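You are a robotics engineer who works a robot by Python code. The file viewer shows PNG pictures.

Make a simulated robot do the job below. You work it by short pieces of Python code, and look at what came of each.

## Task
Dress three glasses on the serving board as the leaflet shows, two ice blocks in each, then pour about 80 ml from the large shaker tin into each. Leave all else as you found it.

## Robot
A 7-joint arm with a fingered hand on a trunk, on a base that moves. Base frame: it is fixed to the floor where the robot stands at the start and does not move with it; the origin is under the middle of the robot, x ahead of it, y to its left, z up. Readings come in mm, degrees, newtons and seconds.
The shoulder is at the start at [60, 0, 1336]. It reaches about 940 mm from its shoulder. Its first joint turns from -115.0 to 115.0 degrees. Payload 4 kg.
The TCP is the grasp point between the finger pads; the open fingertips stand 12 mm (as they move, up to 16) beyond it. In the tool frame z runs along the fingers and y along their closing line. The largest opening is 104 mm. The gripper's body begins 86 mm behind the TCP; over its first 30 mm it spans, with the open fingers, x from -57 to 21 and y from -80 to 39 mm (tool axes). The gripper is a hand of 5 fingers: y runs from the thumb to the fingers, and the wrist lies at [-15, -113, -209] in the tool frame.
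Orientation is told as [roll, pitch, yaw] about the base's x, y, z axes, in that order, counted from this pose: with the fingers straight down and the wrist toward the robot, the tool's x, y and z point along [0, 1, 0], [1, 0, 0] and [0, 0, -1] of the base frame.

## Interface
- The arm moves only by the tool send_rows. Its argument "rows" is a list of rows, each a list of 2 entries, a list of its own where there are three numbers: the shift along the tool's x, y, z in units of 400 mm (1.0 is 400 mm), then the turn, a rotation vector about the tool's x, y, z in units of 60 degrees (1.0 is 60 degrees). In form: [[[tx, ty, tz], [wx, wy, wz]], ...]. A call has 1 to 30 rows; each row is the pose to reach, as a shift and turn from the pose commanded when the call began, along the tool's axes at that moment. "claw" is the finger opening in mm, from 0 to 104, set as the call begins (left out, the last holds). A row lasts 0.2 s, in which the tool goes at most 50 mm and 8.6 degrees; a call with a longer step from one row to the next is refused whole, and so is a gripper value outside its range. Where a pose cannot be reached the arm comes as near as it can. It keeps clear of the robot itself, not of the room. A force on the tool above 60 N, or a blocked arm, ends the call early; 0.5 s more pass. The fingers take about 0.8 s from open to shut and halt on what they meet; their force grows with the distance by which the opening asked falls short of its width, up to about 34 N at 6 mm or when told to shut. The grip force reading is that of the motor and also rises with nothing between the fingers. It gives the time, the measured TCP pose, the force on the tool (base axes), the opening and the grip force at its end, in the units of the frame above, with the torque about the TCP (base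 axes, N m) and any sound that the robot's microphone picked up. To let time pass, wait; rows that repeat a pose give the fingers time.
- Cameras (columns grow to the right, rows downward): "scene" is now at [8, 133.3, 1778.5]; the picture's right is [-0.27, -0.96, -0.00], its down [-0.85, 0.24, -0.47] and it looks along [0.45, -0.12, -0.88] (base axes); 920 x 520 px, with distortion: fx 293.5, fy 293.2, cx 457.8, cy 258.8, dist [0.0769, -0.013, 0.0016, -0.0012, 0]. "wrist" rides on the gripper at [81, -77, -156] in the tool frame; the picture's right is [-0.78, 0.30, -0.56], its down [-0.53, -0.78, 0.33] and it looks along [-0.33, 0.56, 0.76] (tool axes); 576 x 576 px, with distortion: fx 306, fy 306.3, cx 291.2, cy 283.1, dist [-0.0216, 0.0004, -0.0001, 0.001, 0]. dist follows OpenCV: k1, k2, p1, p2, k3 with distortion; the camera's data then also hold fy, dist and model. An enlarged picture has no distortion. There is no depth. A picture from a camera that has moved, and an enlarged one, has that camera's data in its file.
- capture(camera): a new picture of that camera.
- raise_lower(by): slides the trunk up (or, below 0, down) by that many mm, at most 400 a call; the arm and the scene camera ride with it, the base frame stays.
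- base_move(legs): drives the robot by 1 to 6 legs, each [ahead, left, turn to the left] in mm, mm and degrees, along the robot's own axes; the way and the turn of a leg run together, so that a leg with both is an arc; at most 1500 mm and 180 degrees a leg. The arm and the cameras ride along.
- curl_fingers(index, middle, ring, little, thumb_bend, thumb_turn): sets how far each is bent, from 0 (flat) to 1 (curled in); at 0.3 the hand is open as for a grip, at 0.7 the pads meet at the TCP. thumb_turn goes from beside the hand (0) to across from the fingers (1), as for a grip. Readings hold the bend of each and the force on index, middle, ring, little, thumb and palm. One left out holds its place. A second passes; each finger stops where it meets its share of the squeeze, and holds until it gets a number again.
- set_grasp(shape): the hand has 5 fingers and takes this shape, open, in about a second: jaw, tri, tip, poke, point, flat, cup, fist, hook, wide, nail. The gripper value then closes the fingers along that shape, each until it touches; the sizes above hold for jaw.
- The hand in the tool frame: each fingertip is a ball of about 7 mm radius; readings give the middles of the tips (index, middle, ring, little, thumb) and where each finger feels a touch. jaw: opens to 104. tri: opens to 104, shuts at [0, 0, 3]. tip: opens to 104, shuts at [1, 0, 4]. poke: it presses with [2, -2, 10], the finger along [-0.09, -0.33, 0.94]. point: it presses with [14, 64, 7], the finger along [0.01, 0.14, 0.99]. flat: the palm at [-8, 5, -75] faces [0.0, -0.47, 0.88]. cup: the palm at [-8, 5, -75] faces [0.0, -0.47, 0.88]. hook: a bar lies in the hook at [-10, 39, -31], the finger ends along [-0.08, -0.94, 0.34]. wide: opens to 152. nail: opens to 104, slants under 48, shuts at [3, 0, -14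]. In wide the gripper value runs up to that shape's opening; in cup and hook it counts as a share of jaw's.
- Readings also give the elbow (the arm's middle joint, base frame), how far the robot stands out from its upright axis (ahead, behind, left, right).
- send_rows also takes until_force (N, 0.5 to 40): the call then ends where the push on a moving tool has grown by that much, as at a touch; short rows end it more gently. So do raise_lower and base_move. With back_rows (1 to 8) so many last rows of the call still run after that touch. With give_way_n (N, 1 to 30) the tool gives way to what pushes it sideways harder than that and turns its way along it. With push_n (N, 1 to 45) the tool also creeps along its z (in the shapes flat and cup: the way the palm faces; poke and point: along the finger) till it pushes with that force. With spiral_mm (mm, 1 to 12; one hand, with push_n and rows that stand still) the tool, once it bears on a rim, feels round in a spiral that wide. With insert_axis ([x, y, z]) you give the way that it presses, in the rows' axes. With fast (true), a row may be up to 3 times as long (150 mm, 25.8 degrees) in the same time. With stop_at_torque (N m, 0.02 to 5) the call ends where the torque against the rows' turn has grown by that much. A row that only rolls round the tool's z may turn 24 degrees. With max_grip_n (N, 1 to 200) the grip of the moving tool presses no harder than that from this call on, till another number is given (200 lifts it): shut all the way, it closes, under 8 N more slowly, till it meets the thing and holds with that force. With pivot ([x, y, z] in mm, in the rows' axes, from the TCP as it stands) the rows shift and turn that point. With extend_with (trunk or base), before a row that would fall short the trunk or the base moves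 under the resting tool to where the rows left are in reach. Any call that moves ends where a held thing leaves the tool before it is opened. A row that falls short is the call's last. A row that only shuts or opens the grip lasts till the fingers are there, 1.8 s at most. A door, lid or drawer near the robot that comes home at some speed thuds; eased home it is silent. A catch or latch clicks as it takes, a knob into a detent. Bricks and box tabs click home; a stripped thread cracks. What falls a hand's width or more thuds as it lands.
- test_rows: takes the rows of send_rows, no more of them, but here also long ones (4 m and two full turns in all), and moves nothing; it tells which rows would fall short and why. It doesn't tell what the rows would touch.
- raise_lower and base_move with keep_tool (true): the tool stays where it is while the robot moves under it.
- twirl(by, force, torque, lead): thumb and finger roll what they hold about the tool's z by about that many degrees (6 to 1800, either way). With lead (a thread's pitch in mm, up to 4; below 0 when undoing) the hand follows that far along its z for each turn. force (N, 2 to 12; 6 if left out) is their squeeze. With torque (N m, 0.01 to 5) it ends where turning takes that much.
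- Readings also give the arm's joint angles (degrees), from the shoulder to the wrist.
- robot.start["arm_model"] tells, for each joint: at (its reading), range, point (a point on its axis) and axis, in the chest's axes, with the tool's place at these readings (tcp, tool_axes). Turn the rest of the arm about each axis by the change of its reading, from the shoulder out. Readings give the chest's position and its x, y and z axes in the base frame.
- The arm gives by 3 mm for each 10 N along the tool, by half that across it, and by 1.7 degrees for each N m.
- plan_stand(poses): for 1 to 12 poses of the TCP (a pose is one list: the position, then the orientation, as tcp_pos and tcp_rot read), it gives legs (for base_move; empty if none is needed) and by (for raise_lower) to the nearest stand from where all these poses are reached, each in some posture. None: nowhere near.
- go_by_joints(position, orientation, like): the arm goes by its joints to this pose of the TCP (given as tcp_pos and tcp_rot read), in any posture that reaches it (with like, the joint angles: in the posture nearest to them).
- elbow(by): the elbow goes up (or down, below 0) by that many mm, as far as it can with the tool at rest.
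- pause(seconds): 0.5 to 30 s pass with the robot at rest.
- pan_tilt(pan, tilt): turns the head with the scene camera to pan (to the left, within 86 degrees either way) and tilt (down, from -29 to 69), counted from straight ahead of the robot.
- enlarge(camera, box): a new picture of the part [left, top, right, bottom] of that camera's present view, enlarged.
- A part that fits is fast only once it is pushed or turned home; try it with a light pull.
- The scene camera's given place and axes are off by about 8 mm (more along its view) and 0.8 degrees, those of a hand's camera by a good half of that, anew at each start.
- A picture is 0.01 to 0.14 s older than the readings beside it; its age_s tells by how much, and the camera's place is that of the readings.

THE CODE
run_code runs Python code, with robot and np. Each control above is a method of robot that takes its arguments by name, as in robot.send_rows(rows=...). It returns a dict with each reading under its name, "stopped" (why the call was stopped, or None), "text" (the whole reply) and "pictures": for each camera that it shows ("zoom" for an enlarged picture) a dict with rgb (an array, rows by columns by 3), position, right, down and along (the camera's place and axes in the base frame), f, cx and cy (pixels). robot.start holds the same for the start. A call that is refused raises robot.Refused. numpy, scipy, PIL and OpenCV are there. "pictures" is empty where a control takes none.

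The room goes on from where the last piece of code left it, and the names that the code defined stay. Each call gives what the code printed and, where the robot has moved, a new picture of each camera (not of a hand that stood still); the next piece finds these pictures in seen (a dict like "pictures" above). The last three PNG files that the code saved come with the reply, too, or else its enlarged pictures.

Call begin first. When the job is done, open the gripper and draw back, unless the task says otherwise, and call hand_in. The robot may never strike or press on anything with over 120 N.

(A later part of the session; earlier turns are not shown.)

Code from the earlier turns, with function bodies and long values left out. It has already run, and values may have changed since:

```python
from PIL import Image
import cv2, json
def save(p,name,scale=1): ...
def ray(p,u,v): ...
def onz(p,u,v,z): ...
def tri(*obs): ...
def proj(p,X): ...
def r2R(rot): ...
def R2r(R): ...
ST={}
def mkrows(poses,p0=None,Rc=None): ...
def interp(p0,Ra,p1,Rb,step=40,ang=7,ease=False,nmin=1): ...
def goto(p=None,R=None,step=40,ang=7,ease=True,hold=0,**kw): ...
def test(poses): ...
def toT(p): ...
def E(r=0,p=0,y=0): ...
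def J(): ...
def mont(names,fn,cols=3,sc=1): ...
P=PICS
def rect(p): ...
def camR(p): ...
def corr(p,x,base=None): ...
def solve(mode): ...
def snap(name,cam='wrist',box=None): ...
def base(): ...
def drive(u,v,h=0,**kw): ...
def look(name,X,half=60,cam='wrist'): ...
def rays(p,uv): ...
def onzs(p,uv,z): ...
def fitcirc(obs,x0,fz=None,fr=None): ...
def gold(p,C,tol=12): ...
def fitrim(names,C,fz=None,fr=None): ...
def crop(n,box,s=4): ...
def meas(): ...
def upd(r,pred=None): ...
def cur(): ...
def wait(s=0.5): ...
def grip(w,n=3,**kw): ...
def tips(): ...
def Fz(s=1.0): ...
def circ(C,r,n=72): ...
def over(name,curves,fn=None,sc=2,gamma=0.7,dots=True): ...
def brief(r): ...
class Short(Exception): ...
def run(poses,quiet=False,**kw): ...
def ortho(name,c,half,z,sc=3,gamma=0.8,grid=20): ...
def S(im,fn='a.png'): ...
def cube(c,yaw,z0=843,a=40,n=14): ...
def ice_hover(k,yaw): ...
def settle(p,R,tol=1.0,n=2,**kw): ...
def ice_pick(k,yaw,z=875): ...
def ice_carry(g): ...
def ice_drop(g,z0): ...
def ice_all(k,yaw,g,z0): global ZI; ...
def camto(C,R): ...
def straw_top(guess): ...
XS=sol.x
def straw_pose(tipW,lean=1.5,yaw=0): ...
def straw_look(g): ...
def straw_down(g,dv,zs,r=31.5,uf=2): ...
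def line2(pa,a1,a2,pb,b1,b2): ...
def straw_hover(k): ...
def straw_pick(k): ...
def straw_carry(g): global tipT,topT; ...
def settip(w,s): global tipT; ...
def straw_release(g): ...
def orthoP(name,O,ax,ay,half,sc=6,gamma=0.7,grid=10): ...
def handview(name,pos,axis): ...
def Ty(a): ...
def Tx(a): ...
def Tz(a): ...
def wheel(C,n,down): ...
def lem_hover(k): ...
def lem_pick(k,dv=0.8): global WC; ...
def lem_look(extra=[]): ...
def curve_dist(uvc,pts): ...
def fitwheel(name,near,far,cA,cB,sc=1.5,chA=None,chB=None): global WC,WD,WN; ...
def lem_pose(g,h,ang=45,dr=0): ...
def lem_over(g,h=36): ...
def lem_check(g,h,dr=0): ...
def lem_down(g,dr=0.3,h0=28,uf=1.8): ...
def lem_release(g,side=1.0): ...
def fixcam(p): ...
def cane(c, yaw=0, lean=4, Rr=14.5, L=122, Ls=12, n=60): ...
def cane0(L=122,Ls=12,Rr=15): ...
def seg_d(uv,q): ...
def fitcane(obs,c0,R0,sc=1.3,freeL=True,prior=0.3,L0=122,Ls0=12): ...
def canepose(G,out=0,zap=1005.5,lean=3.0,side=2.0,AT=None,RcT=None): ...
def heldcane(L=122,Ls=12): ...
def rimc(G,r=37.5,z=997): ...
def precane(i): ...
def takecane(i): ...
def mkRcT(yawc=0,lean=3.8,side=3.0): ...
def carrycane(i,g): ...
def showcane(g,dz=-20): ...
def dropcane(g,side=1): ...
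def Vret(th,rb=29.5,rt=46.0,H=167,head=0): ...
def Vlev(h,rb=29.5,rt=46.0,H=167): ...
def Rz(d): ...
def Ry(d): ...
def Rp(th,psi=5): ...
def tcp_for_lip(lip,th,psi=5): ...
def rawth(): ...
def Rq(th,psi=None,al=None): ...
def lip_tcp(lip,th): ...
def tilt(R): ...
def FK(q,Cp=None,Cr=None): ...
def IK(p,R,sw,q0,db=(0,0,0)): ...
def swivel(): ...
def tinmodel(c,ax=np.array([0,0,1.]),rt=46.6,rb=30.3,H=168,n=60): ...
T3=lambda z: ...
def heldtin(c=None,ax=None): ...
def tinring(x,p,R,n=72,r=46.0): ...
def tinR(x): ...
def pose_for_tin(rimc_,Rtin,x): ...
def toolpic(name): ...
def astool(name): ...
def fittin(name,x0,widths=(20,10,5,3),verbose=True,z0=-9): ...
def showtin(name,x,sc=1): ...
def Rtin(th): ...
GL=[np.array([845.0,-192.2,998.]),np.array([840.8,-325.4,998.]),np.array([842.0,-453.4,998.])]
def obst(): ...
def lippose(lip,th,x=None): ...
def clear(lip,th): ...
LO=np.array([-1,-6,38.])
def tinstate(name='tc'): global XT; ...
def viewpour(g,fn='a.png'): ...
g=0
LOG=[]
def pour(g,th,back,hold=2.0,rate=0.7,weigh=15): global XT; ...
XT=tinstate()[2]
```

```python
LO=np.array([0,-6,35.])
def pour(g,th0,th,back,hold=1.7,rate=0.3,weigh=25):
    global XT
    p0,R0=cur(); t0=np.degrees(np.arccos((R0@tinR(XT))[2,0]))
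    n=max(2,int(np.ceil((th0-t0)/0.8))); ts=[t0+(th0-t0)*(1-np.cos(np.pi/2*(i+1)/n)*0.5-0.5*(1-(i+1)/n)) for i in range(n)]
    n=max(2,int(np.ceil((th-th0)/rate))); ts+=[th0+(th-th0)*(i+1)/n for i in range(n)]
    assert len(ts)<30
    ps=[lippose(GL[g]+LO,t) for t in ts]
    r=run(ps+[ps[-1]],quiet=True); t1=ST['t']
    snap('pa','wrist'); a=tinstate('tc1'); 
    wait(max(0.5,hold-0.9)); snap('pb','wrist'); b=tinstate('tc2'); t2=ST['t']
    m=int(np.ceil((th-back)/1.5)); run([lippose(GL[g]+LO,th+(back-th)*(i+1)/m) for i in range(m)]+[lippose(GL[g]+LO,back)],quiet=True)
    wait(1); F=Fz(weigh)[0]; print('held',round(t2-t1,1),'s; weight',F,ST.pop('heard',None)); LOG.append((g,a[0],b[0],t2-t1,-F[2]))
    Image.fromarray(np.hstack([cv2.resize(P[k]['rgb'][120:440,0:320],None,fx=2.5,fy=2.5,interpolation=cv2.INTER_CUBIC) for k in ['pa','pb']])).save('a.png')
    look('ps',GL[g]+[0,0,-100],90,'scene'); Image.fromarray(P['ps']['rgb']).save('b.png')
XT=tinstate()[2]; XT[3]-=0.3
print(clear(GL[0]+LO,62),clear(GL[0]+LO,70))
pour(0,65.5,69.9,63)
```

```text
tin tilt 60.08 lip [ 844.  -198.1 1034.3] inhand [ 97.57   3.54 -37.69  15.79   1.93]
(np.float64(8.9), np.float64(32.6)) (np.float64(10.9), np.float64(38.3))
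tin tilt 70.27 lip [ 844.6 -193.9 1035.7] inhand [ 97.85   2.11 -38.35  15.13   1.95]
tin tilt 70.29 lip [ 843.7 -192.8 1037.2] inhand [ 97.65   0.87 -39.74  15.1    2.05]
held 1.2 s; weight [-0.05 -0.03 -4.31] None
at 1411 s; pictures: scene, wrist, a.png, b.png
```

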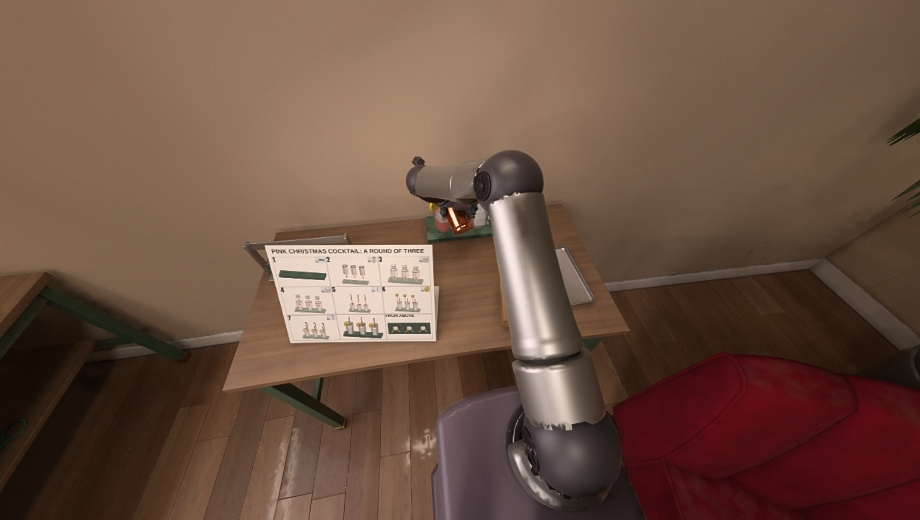

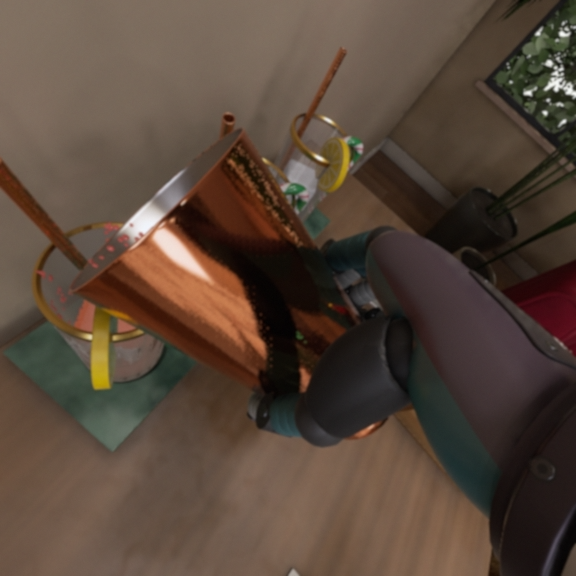

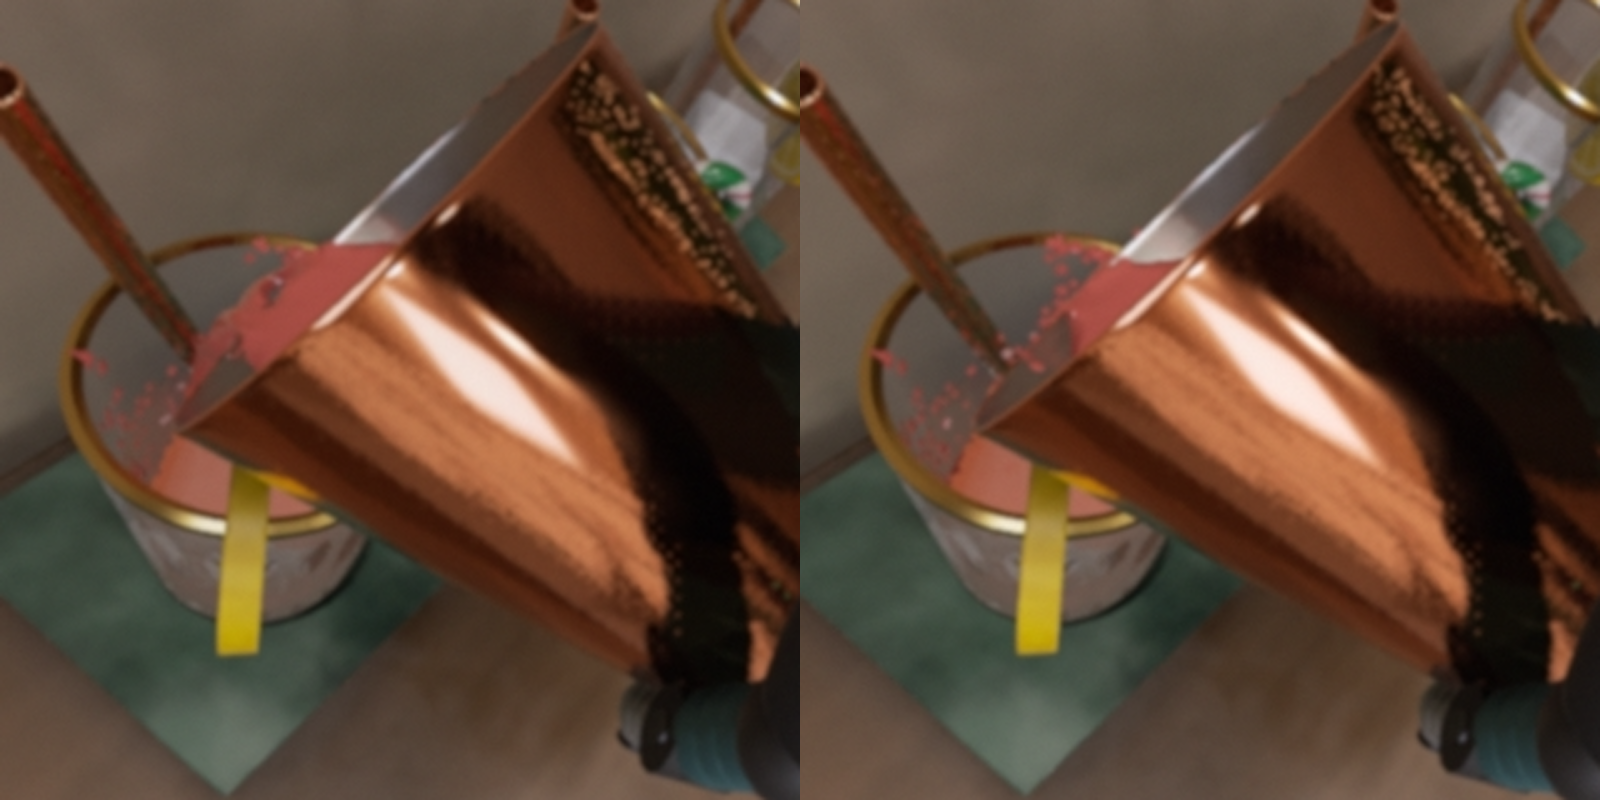

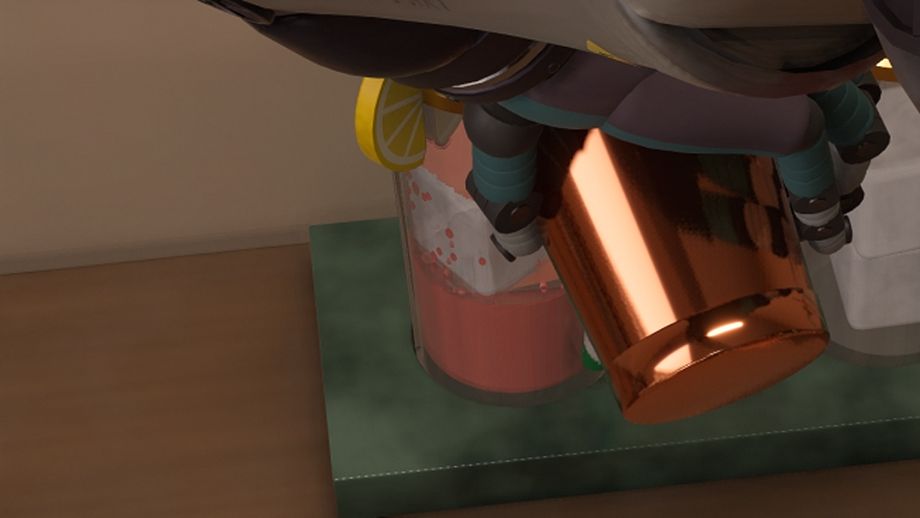

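```python
def leave(g,th):
    goto(*lippose(GL[g]+LO+[0,0,14],th),step=4,ang=2,quiet=True); wait(1.5)
    goto(*lippose(GL[g]+[-45,-15,85],th),step=8,ang=2,quiet=True)
def arrive(g,th,th2):
    goto(*lippose(GL[g]+[-45,-15,85],th),step=10,ang=2,quiet=True)
    goto(*lippose(GL[g]+LO+[0,0,10],th+3),step=6,ang=1.5,quiet=True)
    goto(*lippose(GL[g]+LO,th2),step=3,ang=1.2,quiet=True,hold=1); J()
XT=tinstate()[2]
leave(0,52); arrive(1,56,65); print(Fz(25)); viewpour(1)
look('ps',[830,-260,890],150,'scene'); Image.fromarray(over('ps',[],sc=1.4)).save('b.png')
```

```text
tin tilt 62.93 lip [ 848.2 -196.5 1035.3] inhand [ 97.54   2.94 -38.5   15.76   2.01]
joints [7.4, 56.6, 17.5, 69.8, 115.2, -54.5, -63.2] elbow [ 368. -328. 1420.] trunk [-808.0, 182.0]
(array([ 0.03, -0.  , -4.37]), array([-0.005,  0.013, -0.01 ]))
tin tilt 64.94 lip [ 842.5 -332.9 1032. ] inhand [ 97.53   3.99 -38.46  15.96   2.09]
at 1452 s; pictures: scene, wrist, a.png, b.png
```

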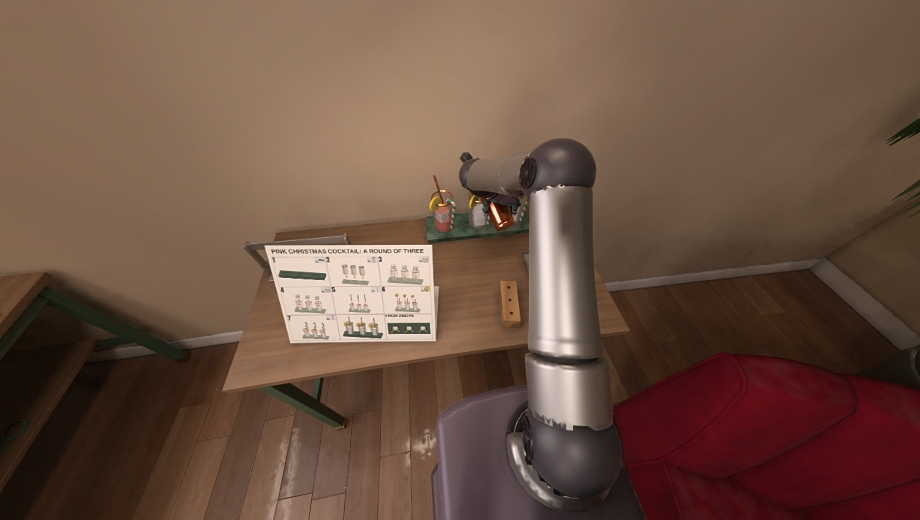

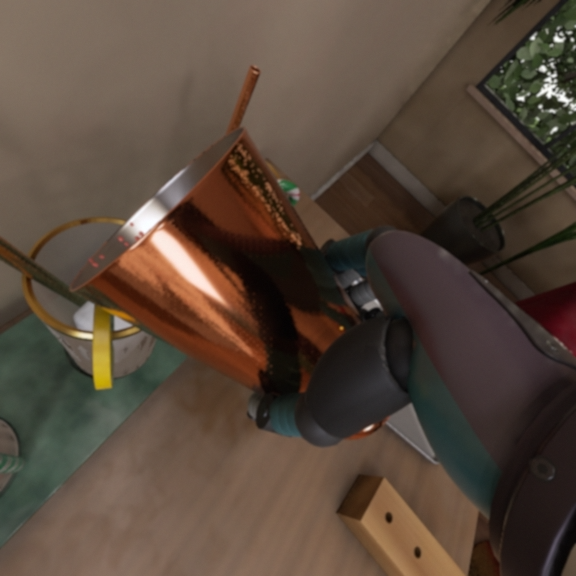

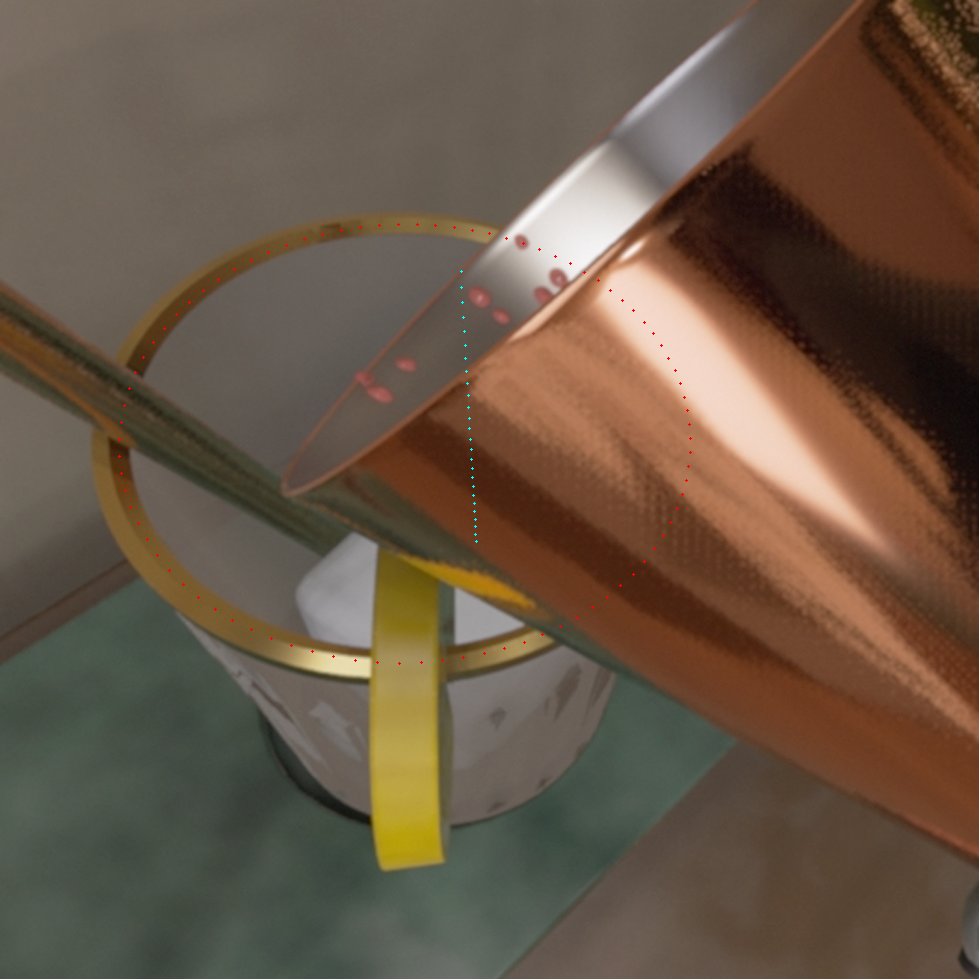

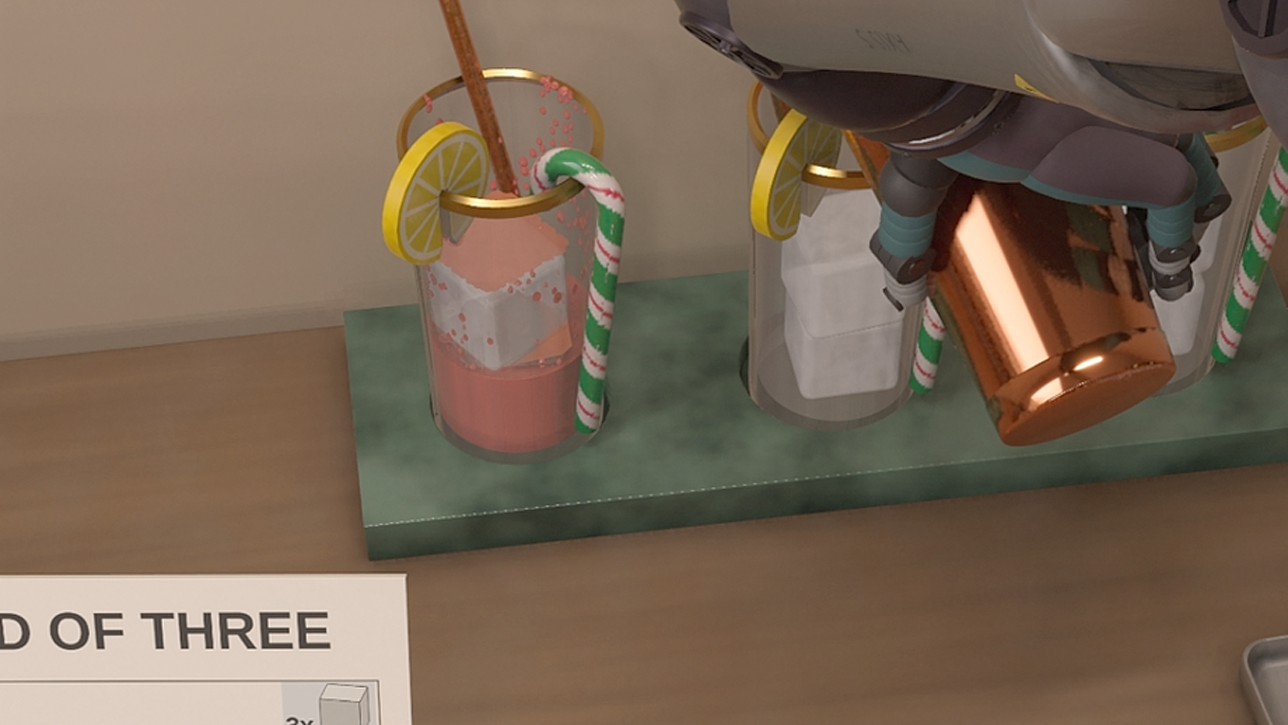

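```python
GL[1]=np.array([841.3,-323.4,998.]); LO=np.array([-4,-4,35.]); OB=obst()
XT=tinstate()[2]; print(clear(GL[1]+LO,65),clear(GL[1]+LO,75))
goto(*lippose(GL[1]+LO,67),step=3,ang=0.8,quiet=True,hold=1); wait(0.8); XT=tinstate()[2]; XT[3]=min(XT[3],15.9)-0.5; print(XT)
pour(1,69.6,74.7,68,rate=0.25,weigh=30)
```

```text
tin tilt 64.94 lip [ 842.4 -332.8 1032.1] inhand [ 97.5    3.91 -38.58  15.95   2.08]
(np.float64(10.0), np.float64(41.9)) (np.float64(11.9), np.float64(49.0))
tin tilt 67.06 lip [ 836.8 -325.5 1032.8] inhand [ 97.62   3.87 -38.4   15.82   2.07]
[ 97.61721056   3.87199876 -38.4000896   15.32110641   2.07438861]
tin tilt 74.92 lip [ 838.  -328.2 1032.1] inhand [ 97.93   3.66 -38.75  15.39   2.06]
tin tilt 74.88 lip [ 837.9 -327.9 1032.9] inhand [ 97.78   3.51 -39.34  15.42   2.14]
held 1.2 s; weight [-0.03  0.   -3.49] None
at 1494 s; pictures: scene, wrist, a.png, b.png
```

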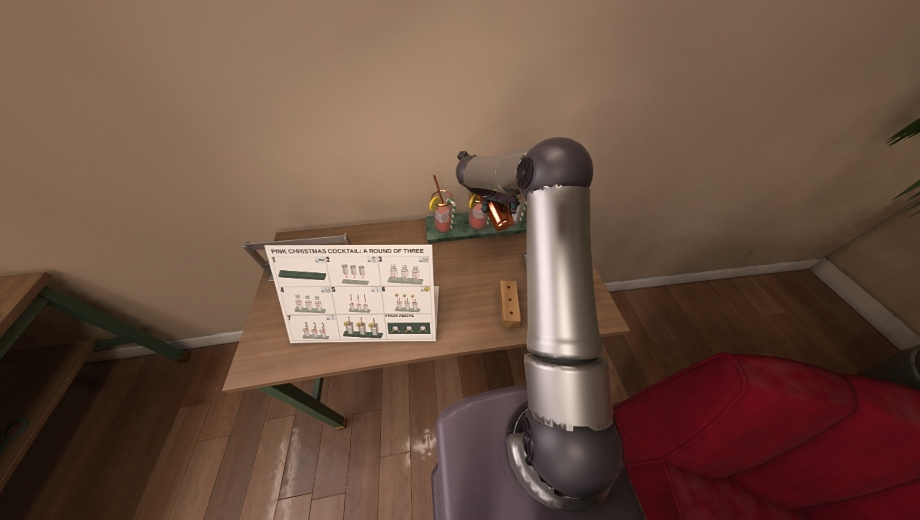

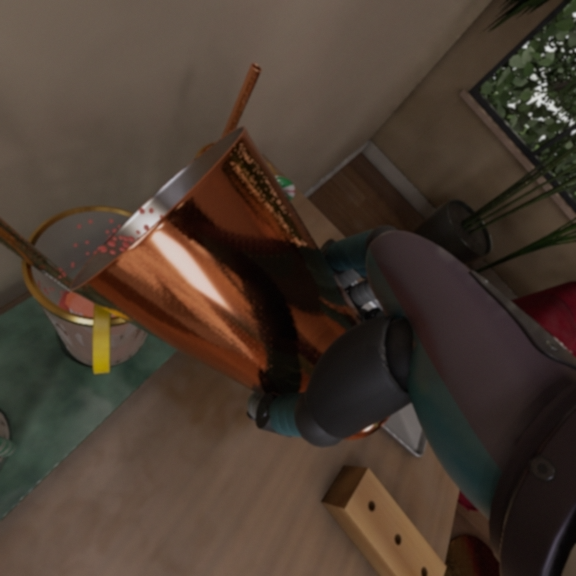

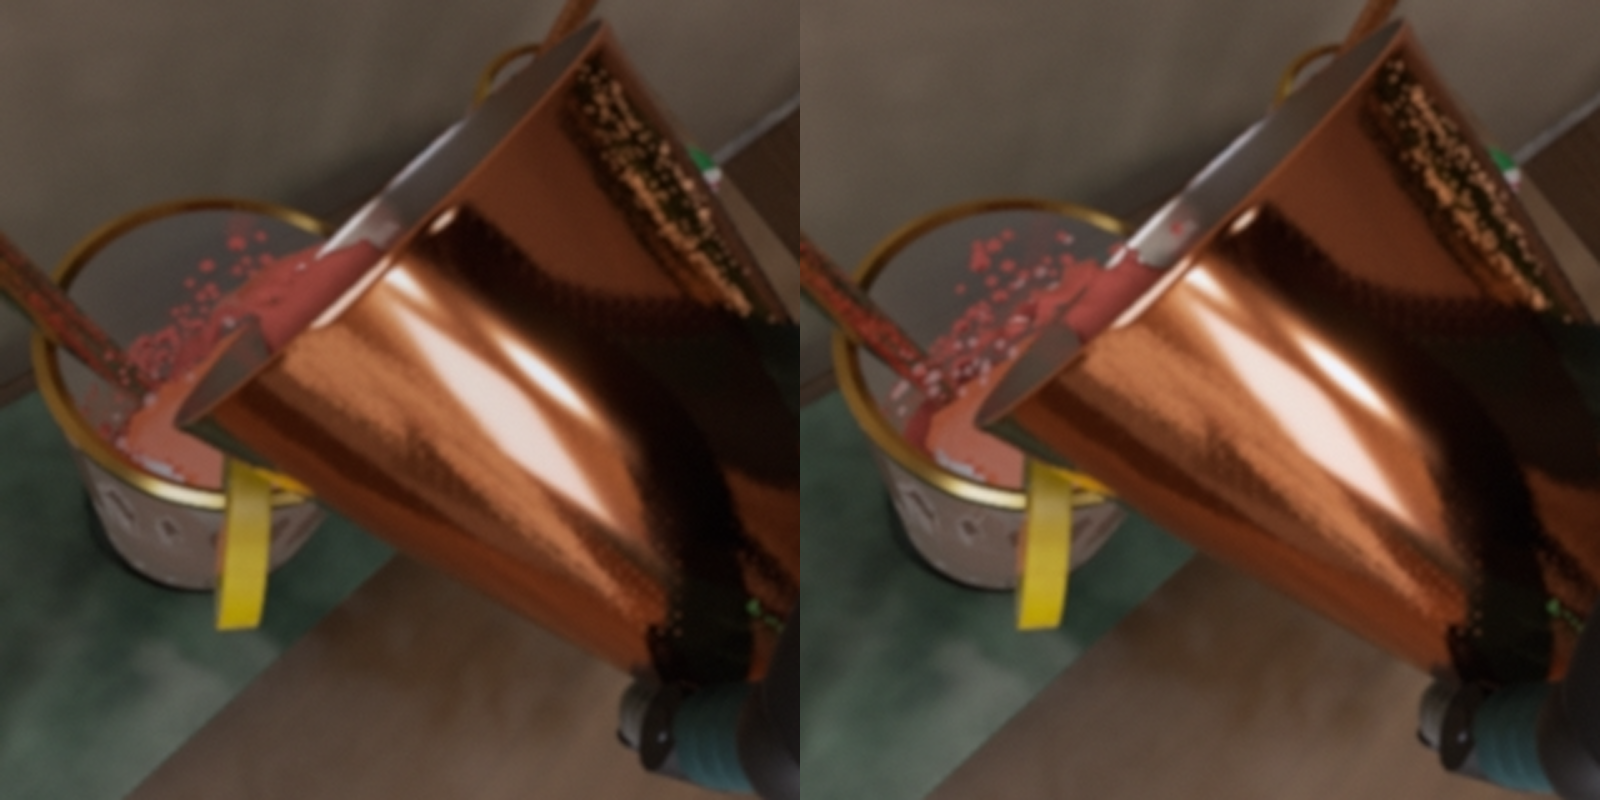

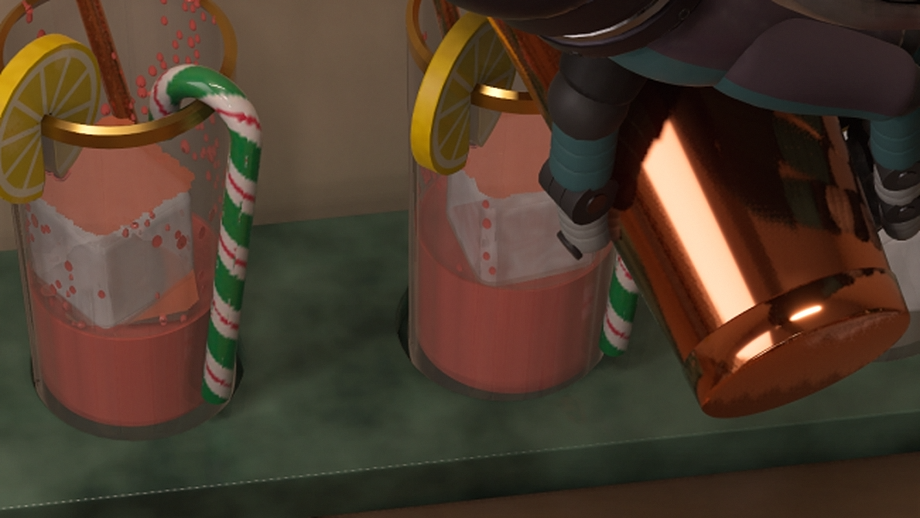

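```python
XT=tinstate()[2]
leave(1,56); GL[2]=np.array([842.3,-452.2,998.]); arrive(2,60,70); print(Fz(30)); viewpour(2)
look('ps',[830,-260,900],130,'scene'); Image.fromarray(over('ps',[],sc=1.4)).save('b.png')
```

```text
tin tilt 67.47 lip [ 836.4 -324.7 1035.3] inhand [ 97.45   2.21 -40.19  15.82   2.13]
joints [18.4, 58.3, 17.6, 64.1, 117.8, -52.8, -79.9] elbow [ 363. -382. 1412.] trunk [-808.0, 182.0]
(array([ 0.01, -0.02, -3.5 ]), array([ 0.014, -0.017,  0.   ]))
tin tilt 69.30 lip [ 839.1 -458.3 1031.7] inhand [ 97.56   4.41 -38.84  16.18   2.35]
at 1541 s; pictures: scene, wrist, a.png, b.png
```

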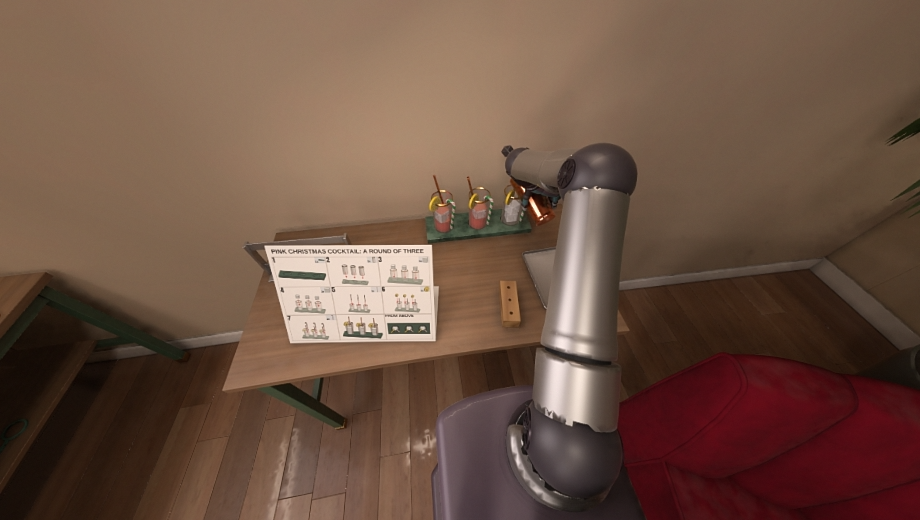

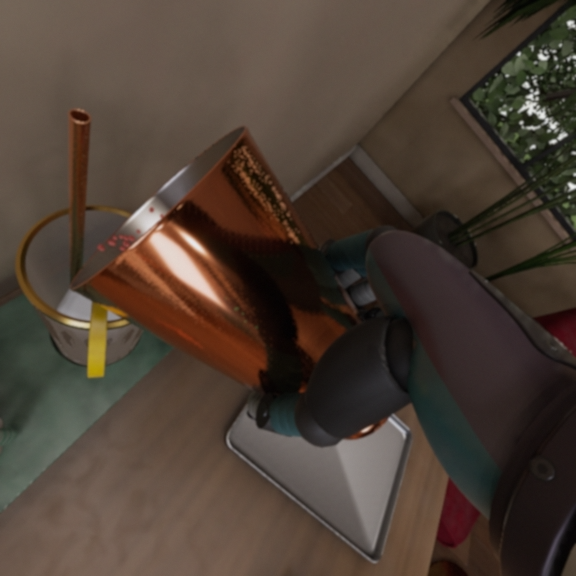

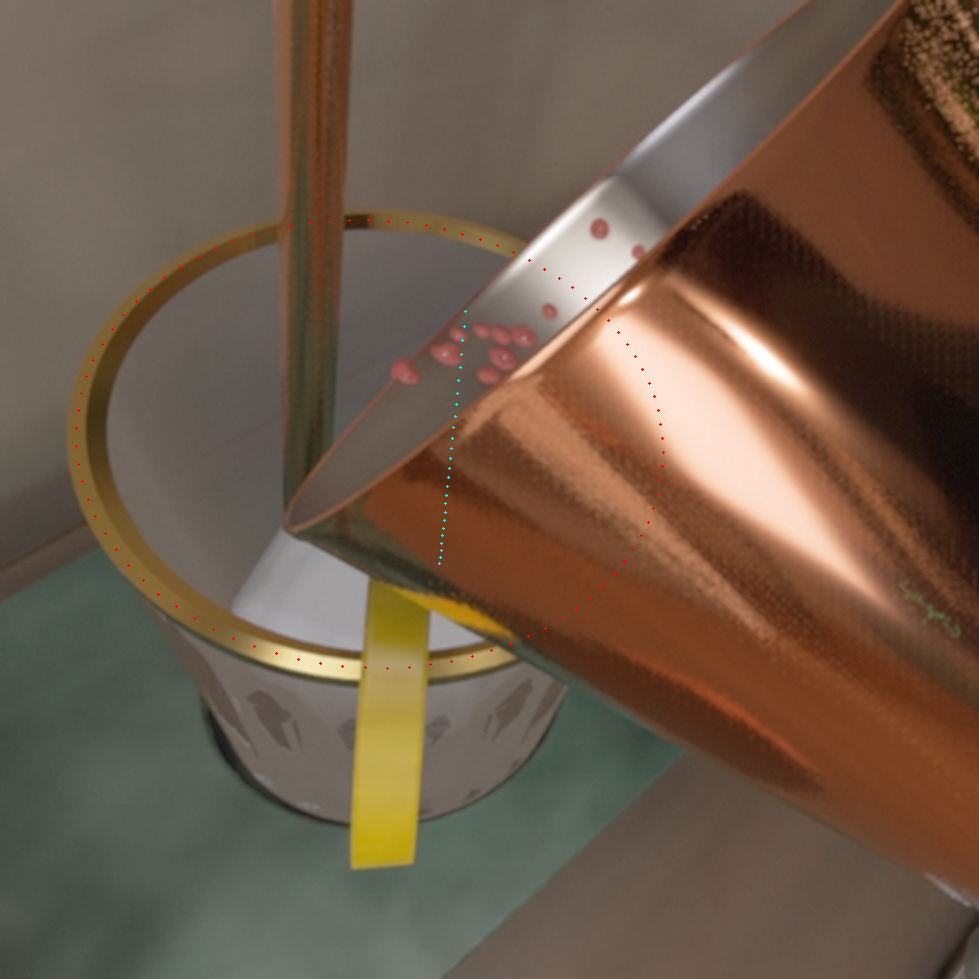

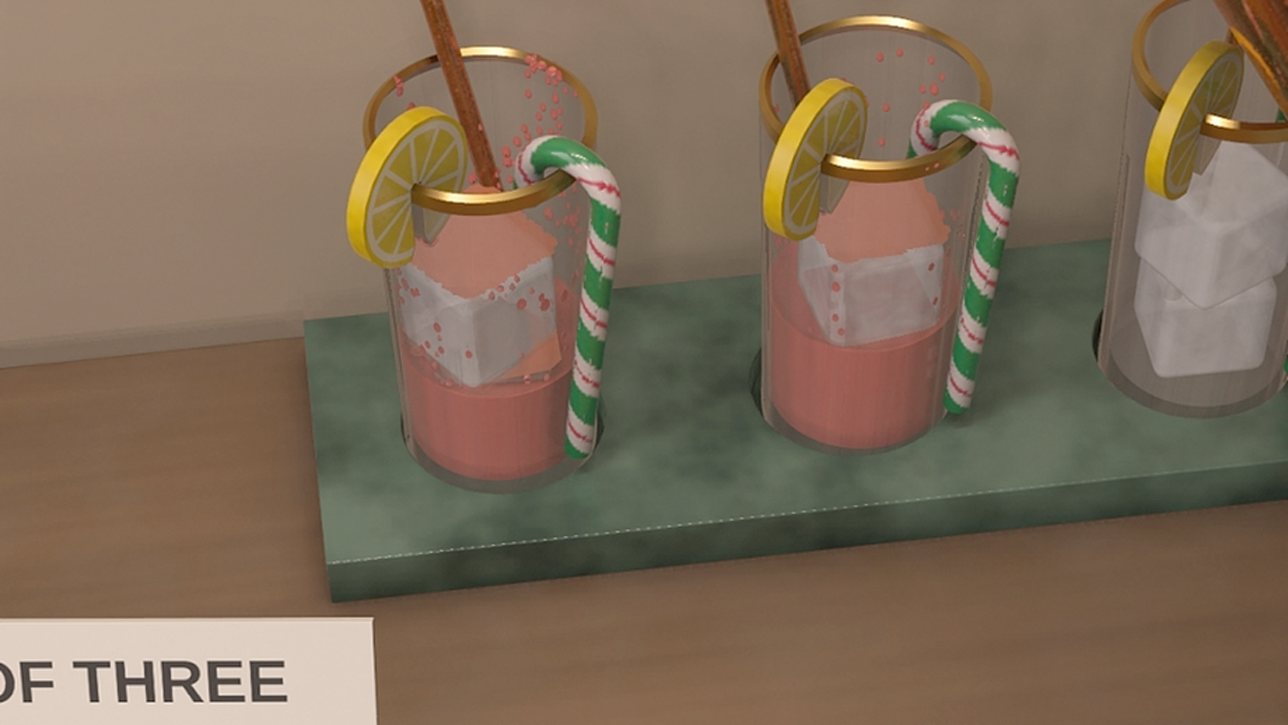

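```python
XT=tinstate()[2]
goto(*lippose(GL[2]+LO,72),step=3,ang=0.8,quiet=True,hold=1); wait(0.8); XT=tinstate()[2]; XT[3]=XT[3]-0.4; print(XT)
pour(2,74.3,79.9,72,rate=0.25,weigh=30)
```

```text
tin tilt 69.29 lip [ 839.1 -458.3 1031.6] inhand [ 97.57   4.41 -38.79  16.2    2.35]
tin tilt 72.17 lip [ 838.3 -455.8 1031.9] inhand [ 97.69   4.55 -38.4   16.01   2.33]
[ 97.68981915   4.55143955 -38.39902945  15.61268696   2.33139064]
tin tilt 80.16 lip [ 837.2 -456.4 1032.2] inhand [ 98.04   4.59 -37.76  15.64   2.4 ]
tin tilt 80.12 lip [ 837.4 -456.4 1031.9] inhand [ 98.03   4.54 -37.79  15.68   2.38]
held 1.2 s; weight [ 0.    0.01 -2.62] None
at 1585 s; pictures: scene, wrist, a.png, b.png
```

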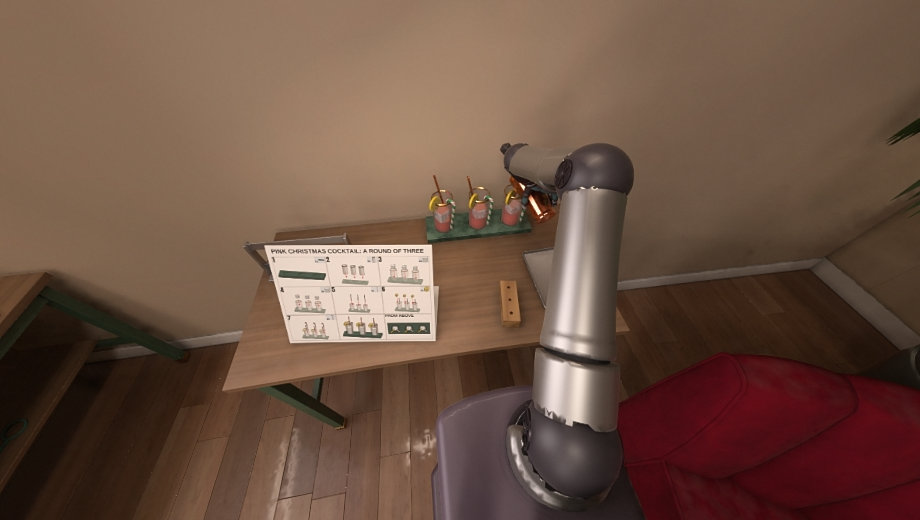

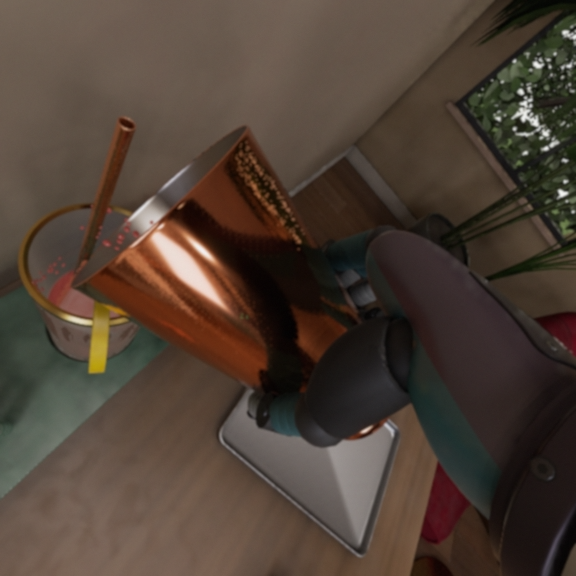

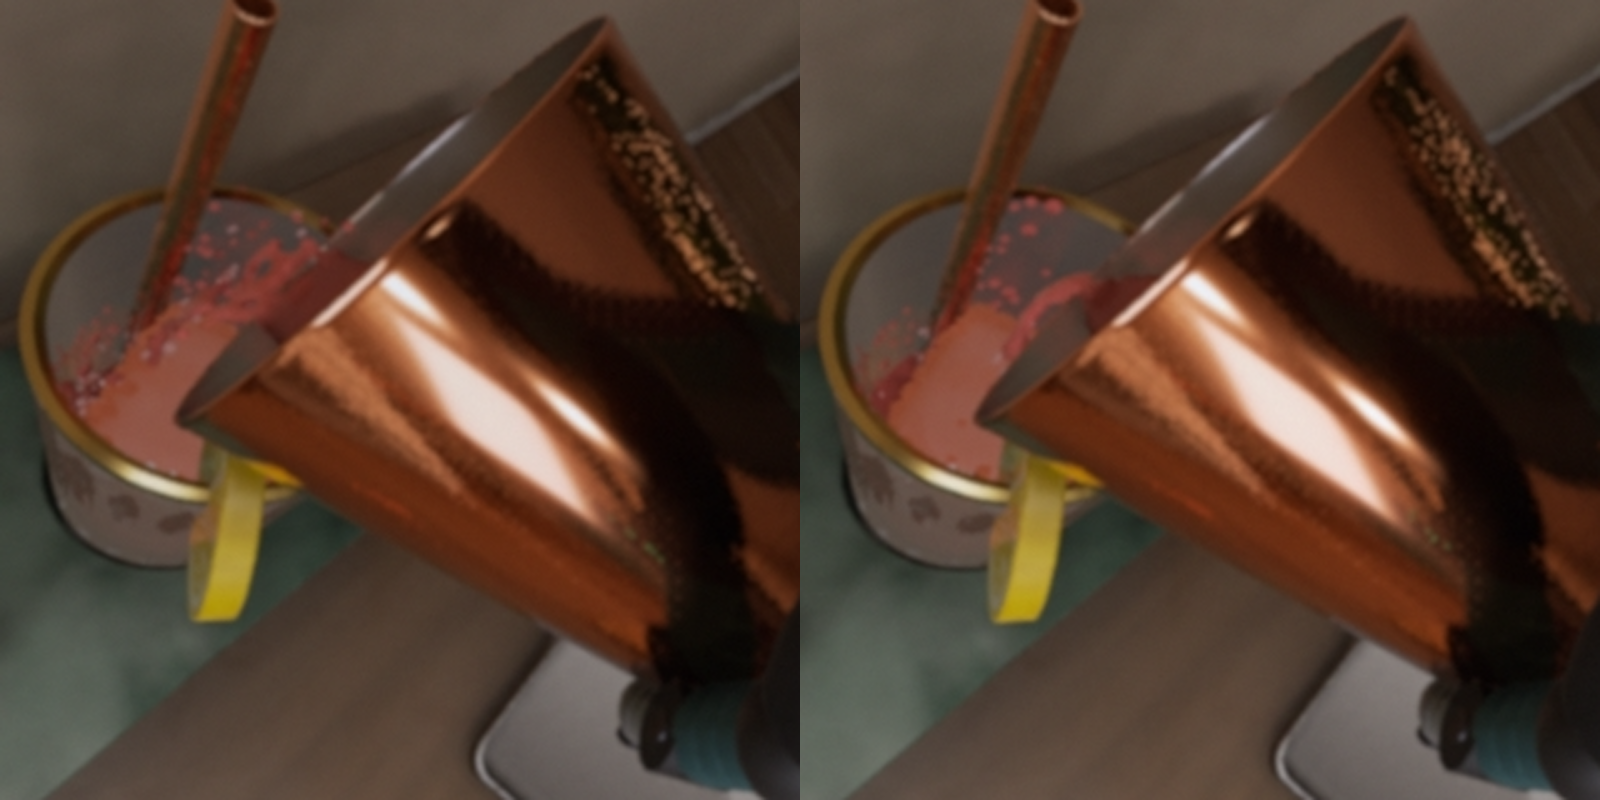

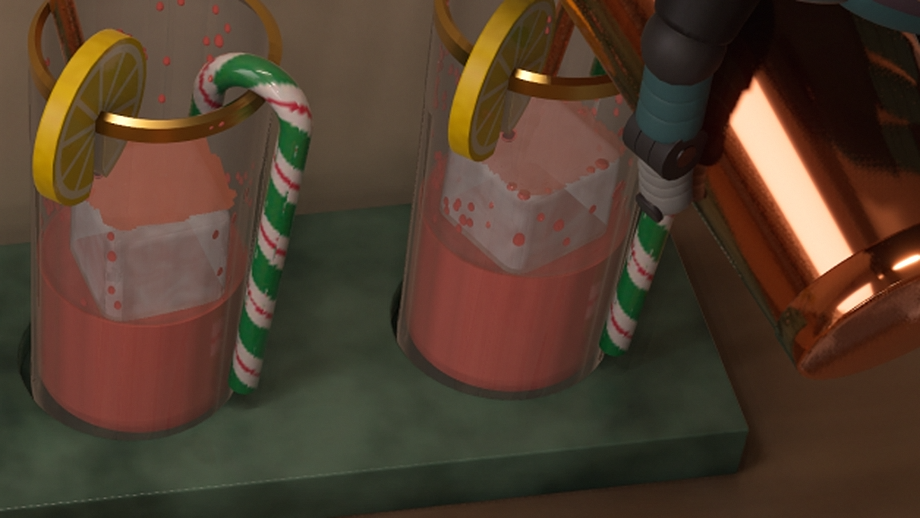

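```python
XT=tinstate()[2]
leave(2,58)
goto(*lippose([770,-520,1130],40),step=10,ang=2.5,quiet=True); print(Fz(30))
ims=[]
for g in range(3):
    look(f'lv{g}',GL[g]+[0,0,-85],70,'scene'); P[f'lv{g}']=corr(P[f'lv{g}'],XS)
    cp=P[f'lv{g}']['position']; d=GL[g][:2]-cp[:2]; d=d/np.linalg.norm(d)
    O=np.r_[GL[g][:2]-34*d,900]
    ims.append(orthoP(f'lv{g}',O,(d[1],-d[0],0),(0,0,1),(45,58),sc=6,grid=10))
Image.fromarray(np.hstack(ims)).save('a.png')
```

```text
tin tilt 71.26 lip [ 838.  -456.7 1034.4] inhand [ 97.42   4.67 -39.57  16.33   2.69]
(array([ 0.  ,  0.01, -2.66]), array([ 0.  ,  0.  , -0.01]))
at 1625 s; pictures: scene, wrist, a.png
```

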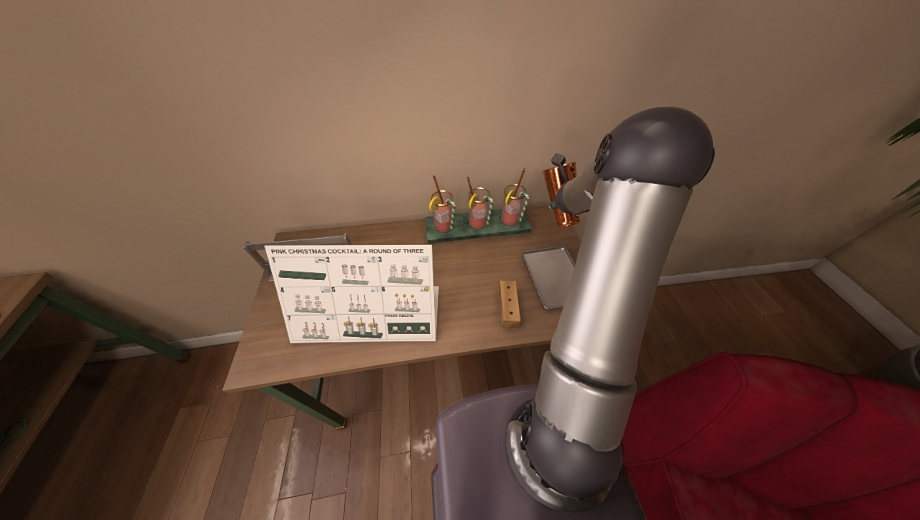

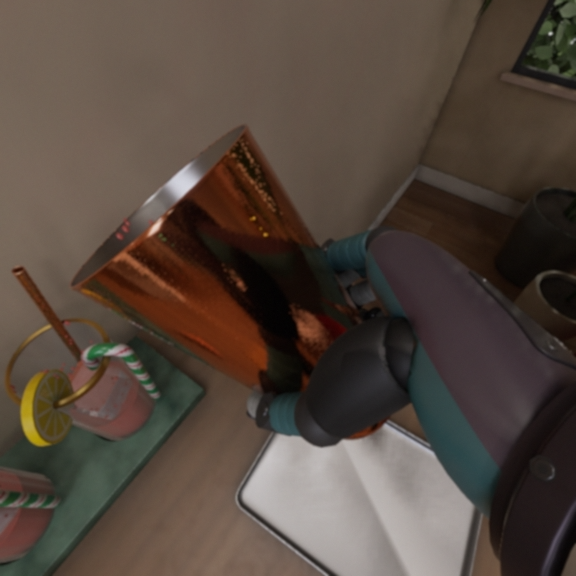

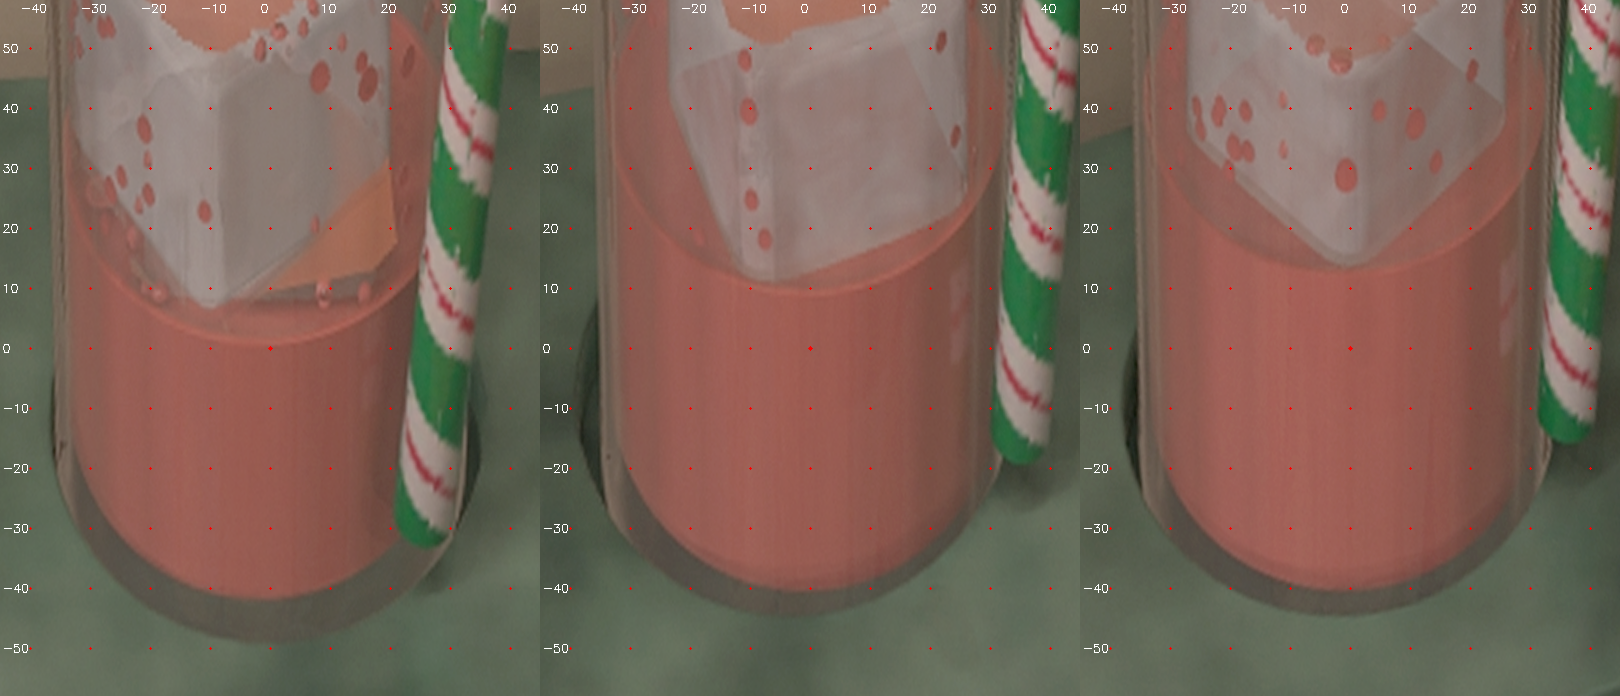

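```python
def level(g,fn=None):
    look(f'lv{g}',GL[g]+[0,0,-85],70,'scene'); P[f'lv{g}']=corr(P[f'lv{g}'],XS)
    cp=P[f'lv{g}']['position']; d=GL[g][:2]-cp[:2]; d=d/np.linalg.norm(d)
    im=orthoP(f'lv{g}',np.r_[GL[g][:2]-34*d,900],(d[1],-d[0],0),(0,0,1),(45,58),sc=6,grid=10)
    if fn: Image.fromarray(im).save(fn)
    return im
goto(*lippose(GL[2]+[-55,-15,95],55),step=10,ang=2.5,quiet=True)
goto(*lippose(GL[0]+[-55,-15,95],60),step=15,ang=2.5,quiet=True)
GL[0]=np.array([845.5,-190.5,998.]); LO=np.array([-4,-3,35.]); OB=obst()
XT=tinstate()[2]; arrive(0,62,75); wait(1); XT=tinstate()[2]; viewpour(0); level(0,'b.png'); print(Fz(30))
```

```text
tin tilt 59.92 lip [ 790.  -205.6 1093.3] inhand [ 97.54   4.23 -40.26  16.25   2.66]
joints [-8.6, 63.6, 16.9, 50.6, 125.4, -76.4, -73.0] elbow [ 390. -243. 1385.] trunk [-808.0, 182.0]
tin tilt 76.14 lip [ 841.9 -194.1 1032.9] inhand [ 98.06   3.74 -41.02  15.25   2.9 ]
tin tilt 76.15 lip [ 841.9 -194.  1032.8] inhand [ 98.06   3.65 -40.95  15.24   2.93]
(array([ 0.01, -0.04, -2.62]), array([-0.014,  0.017, -0.01 ]))
at 1672 s; pictures: scene, wrist, a.png, b.png
```

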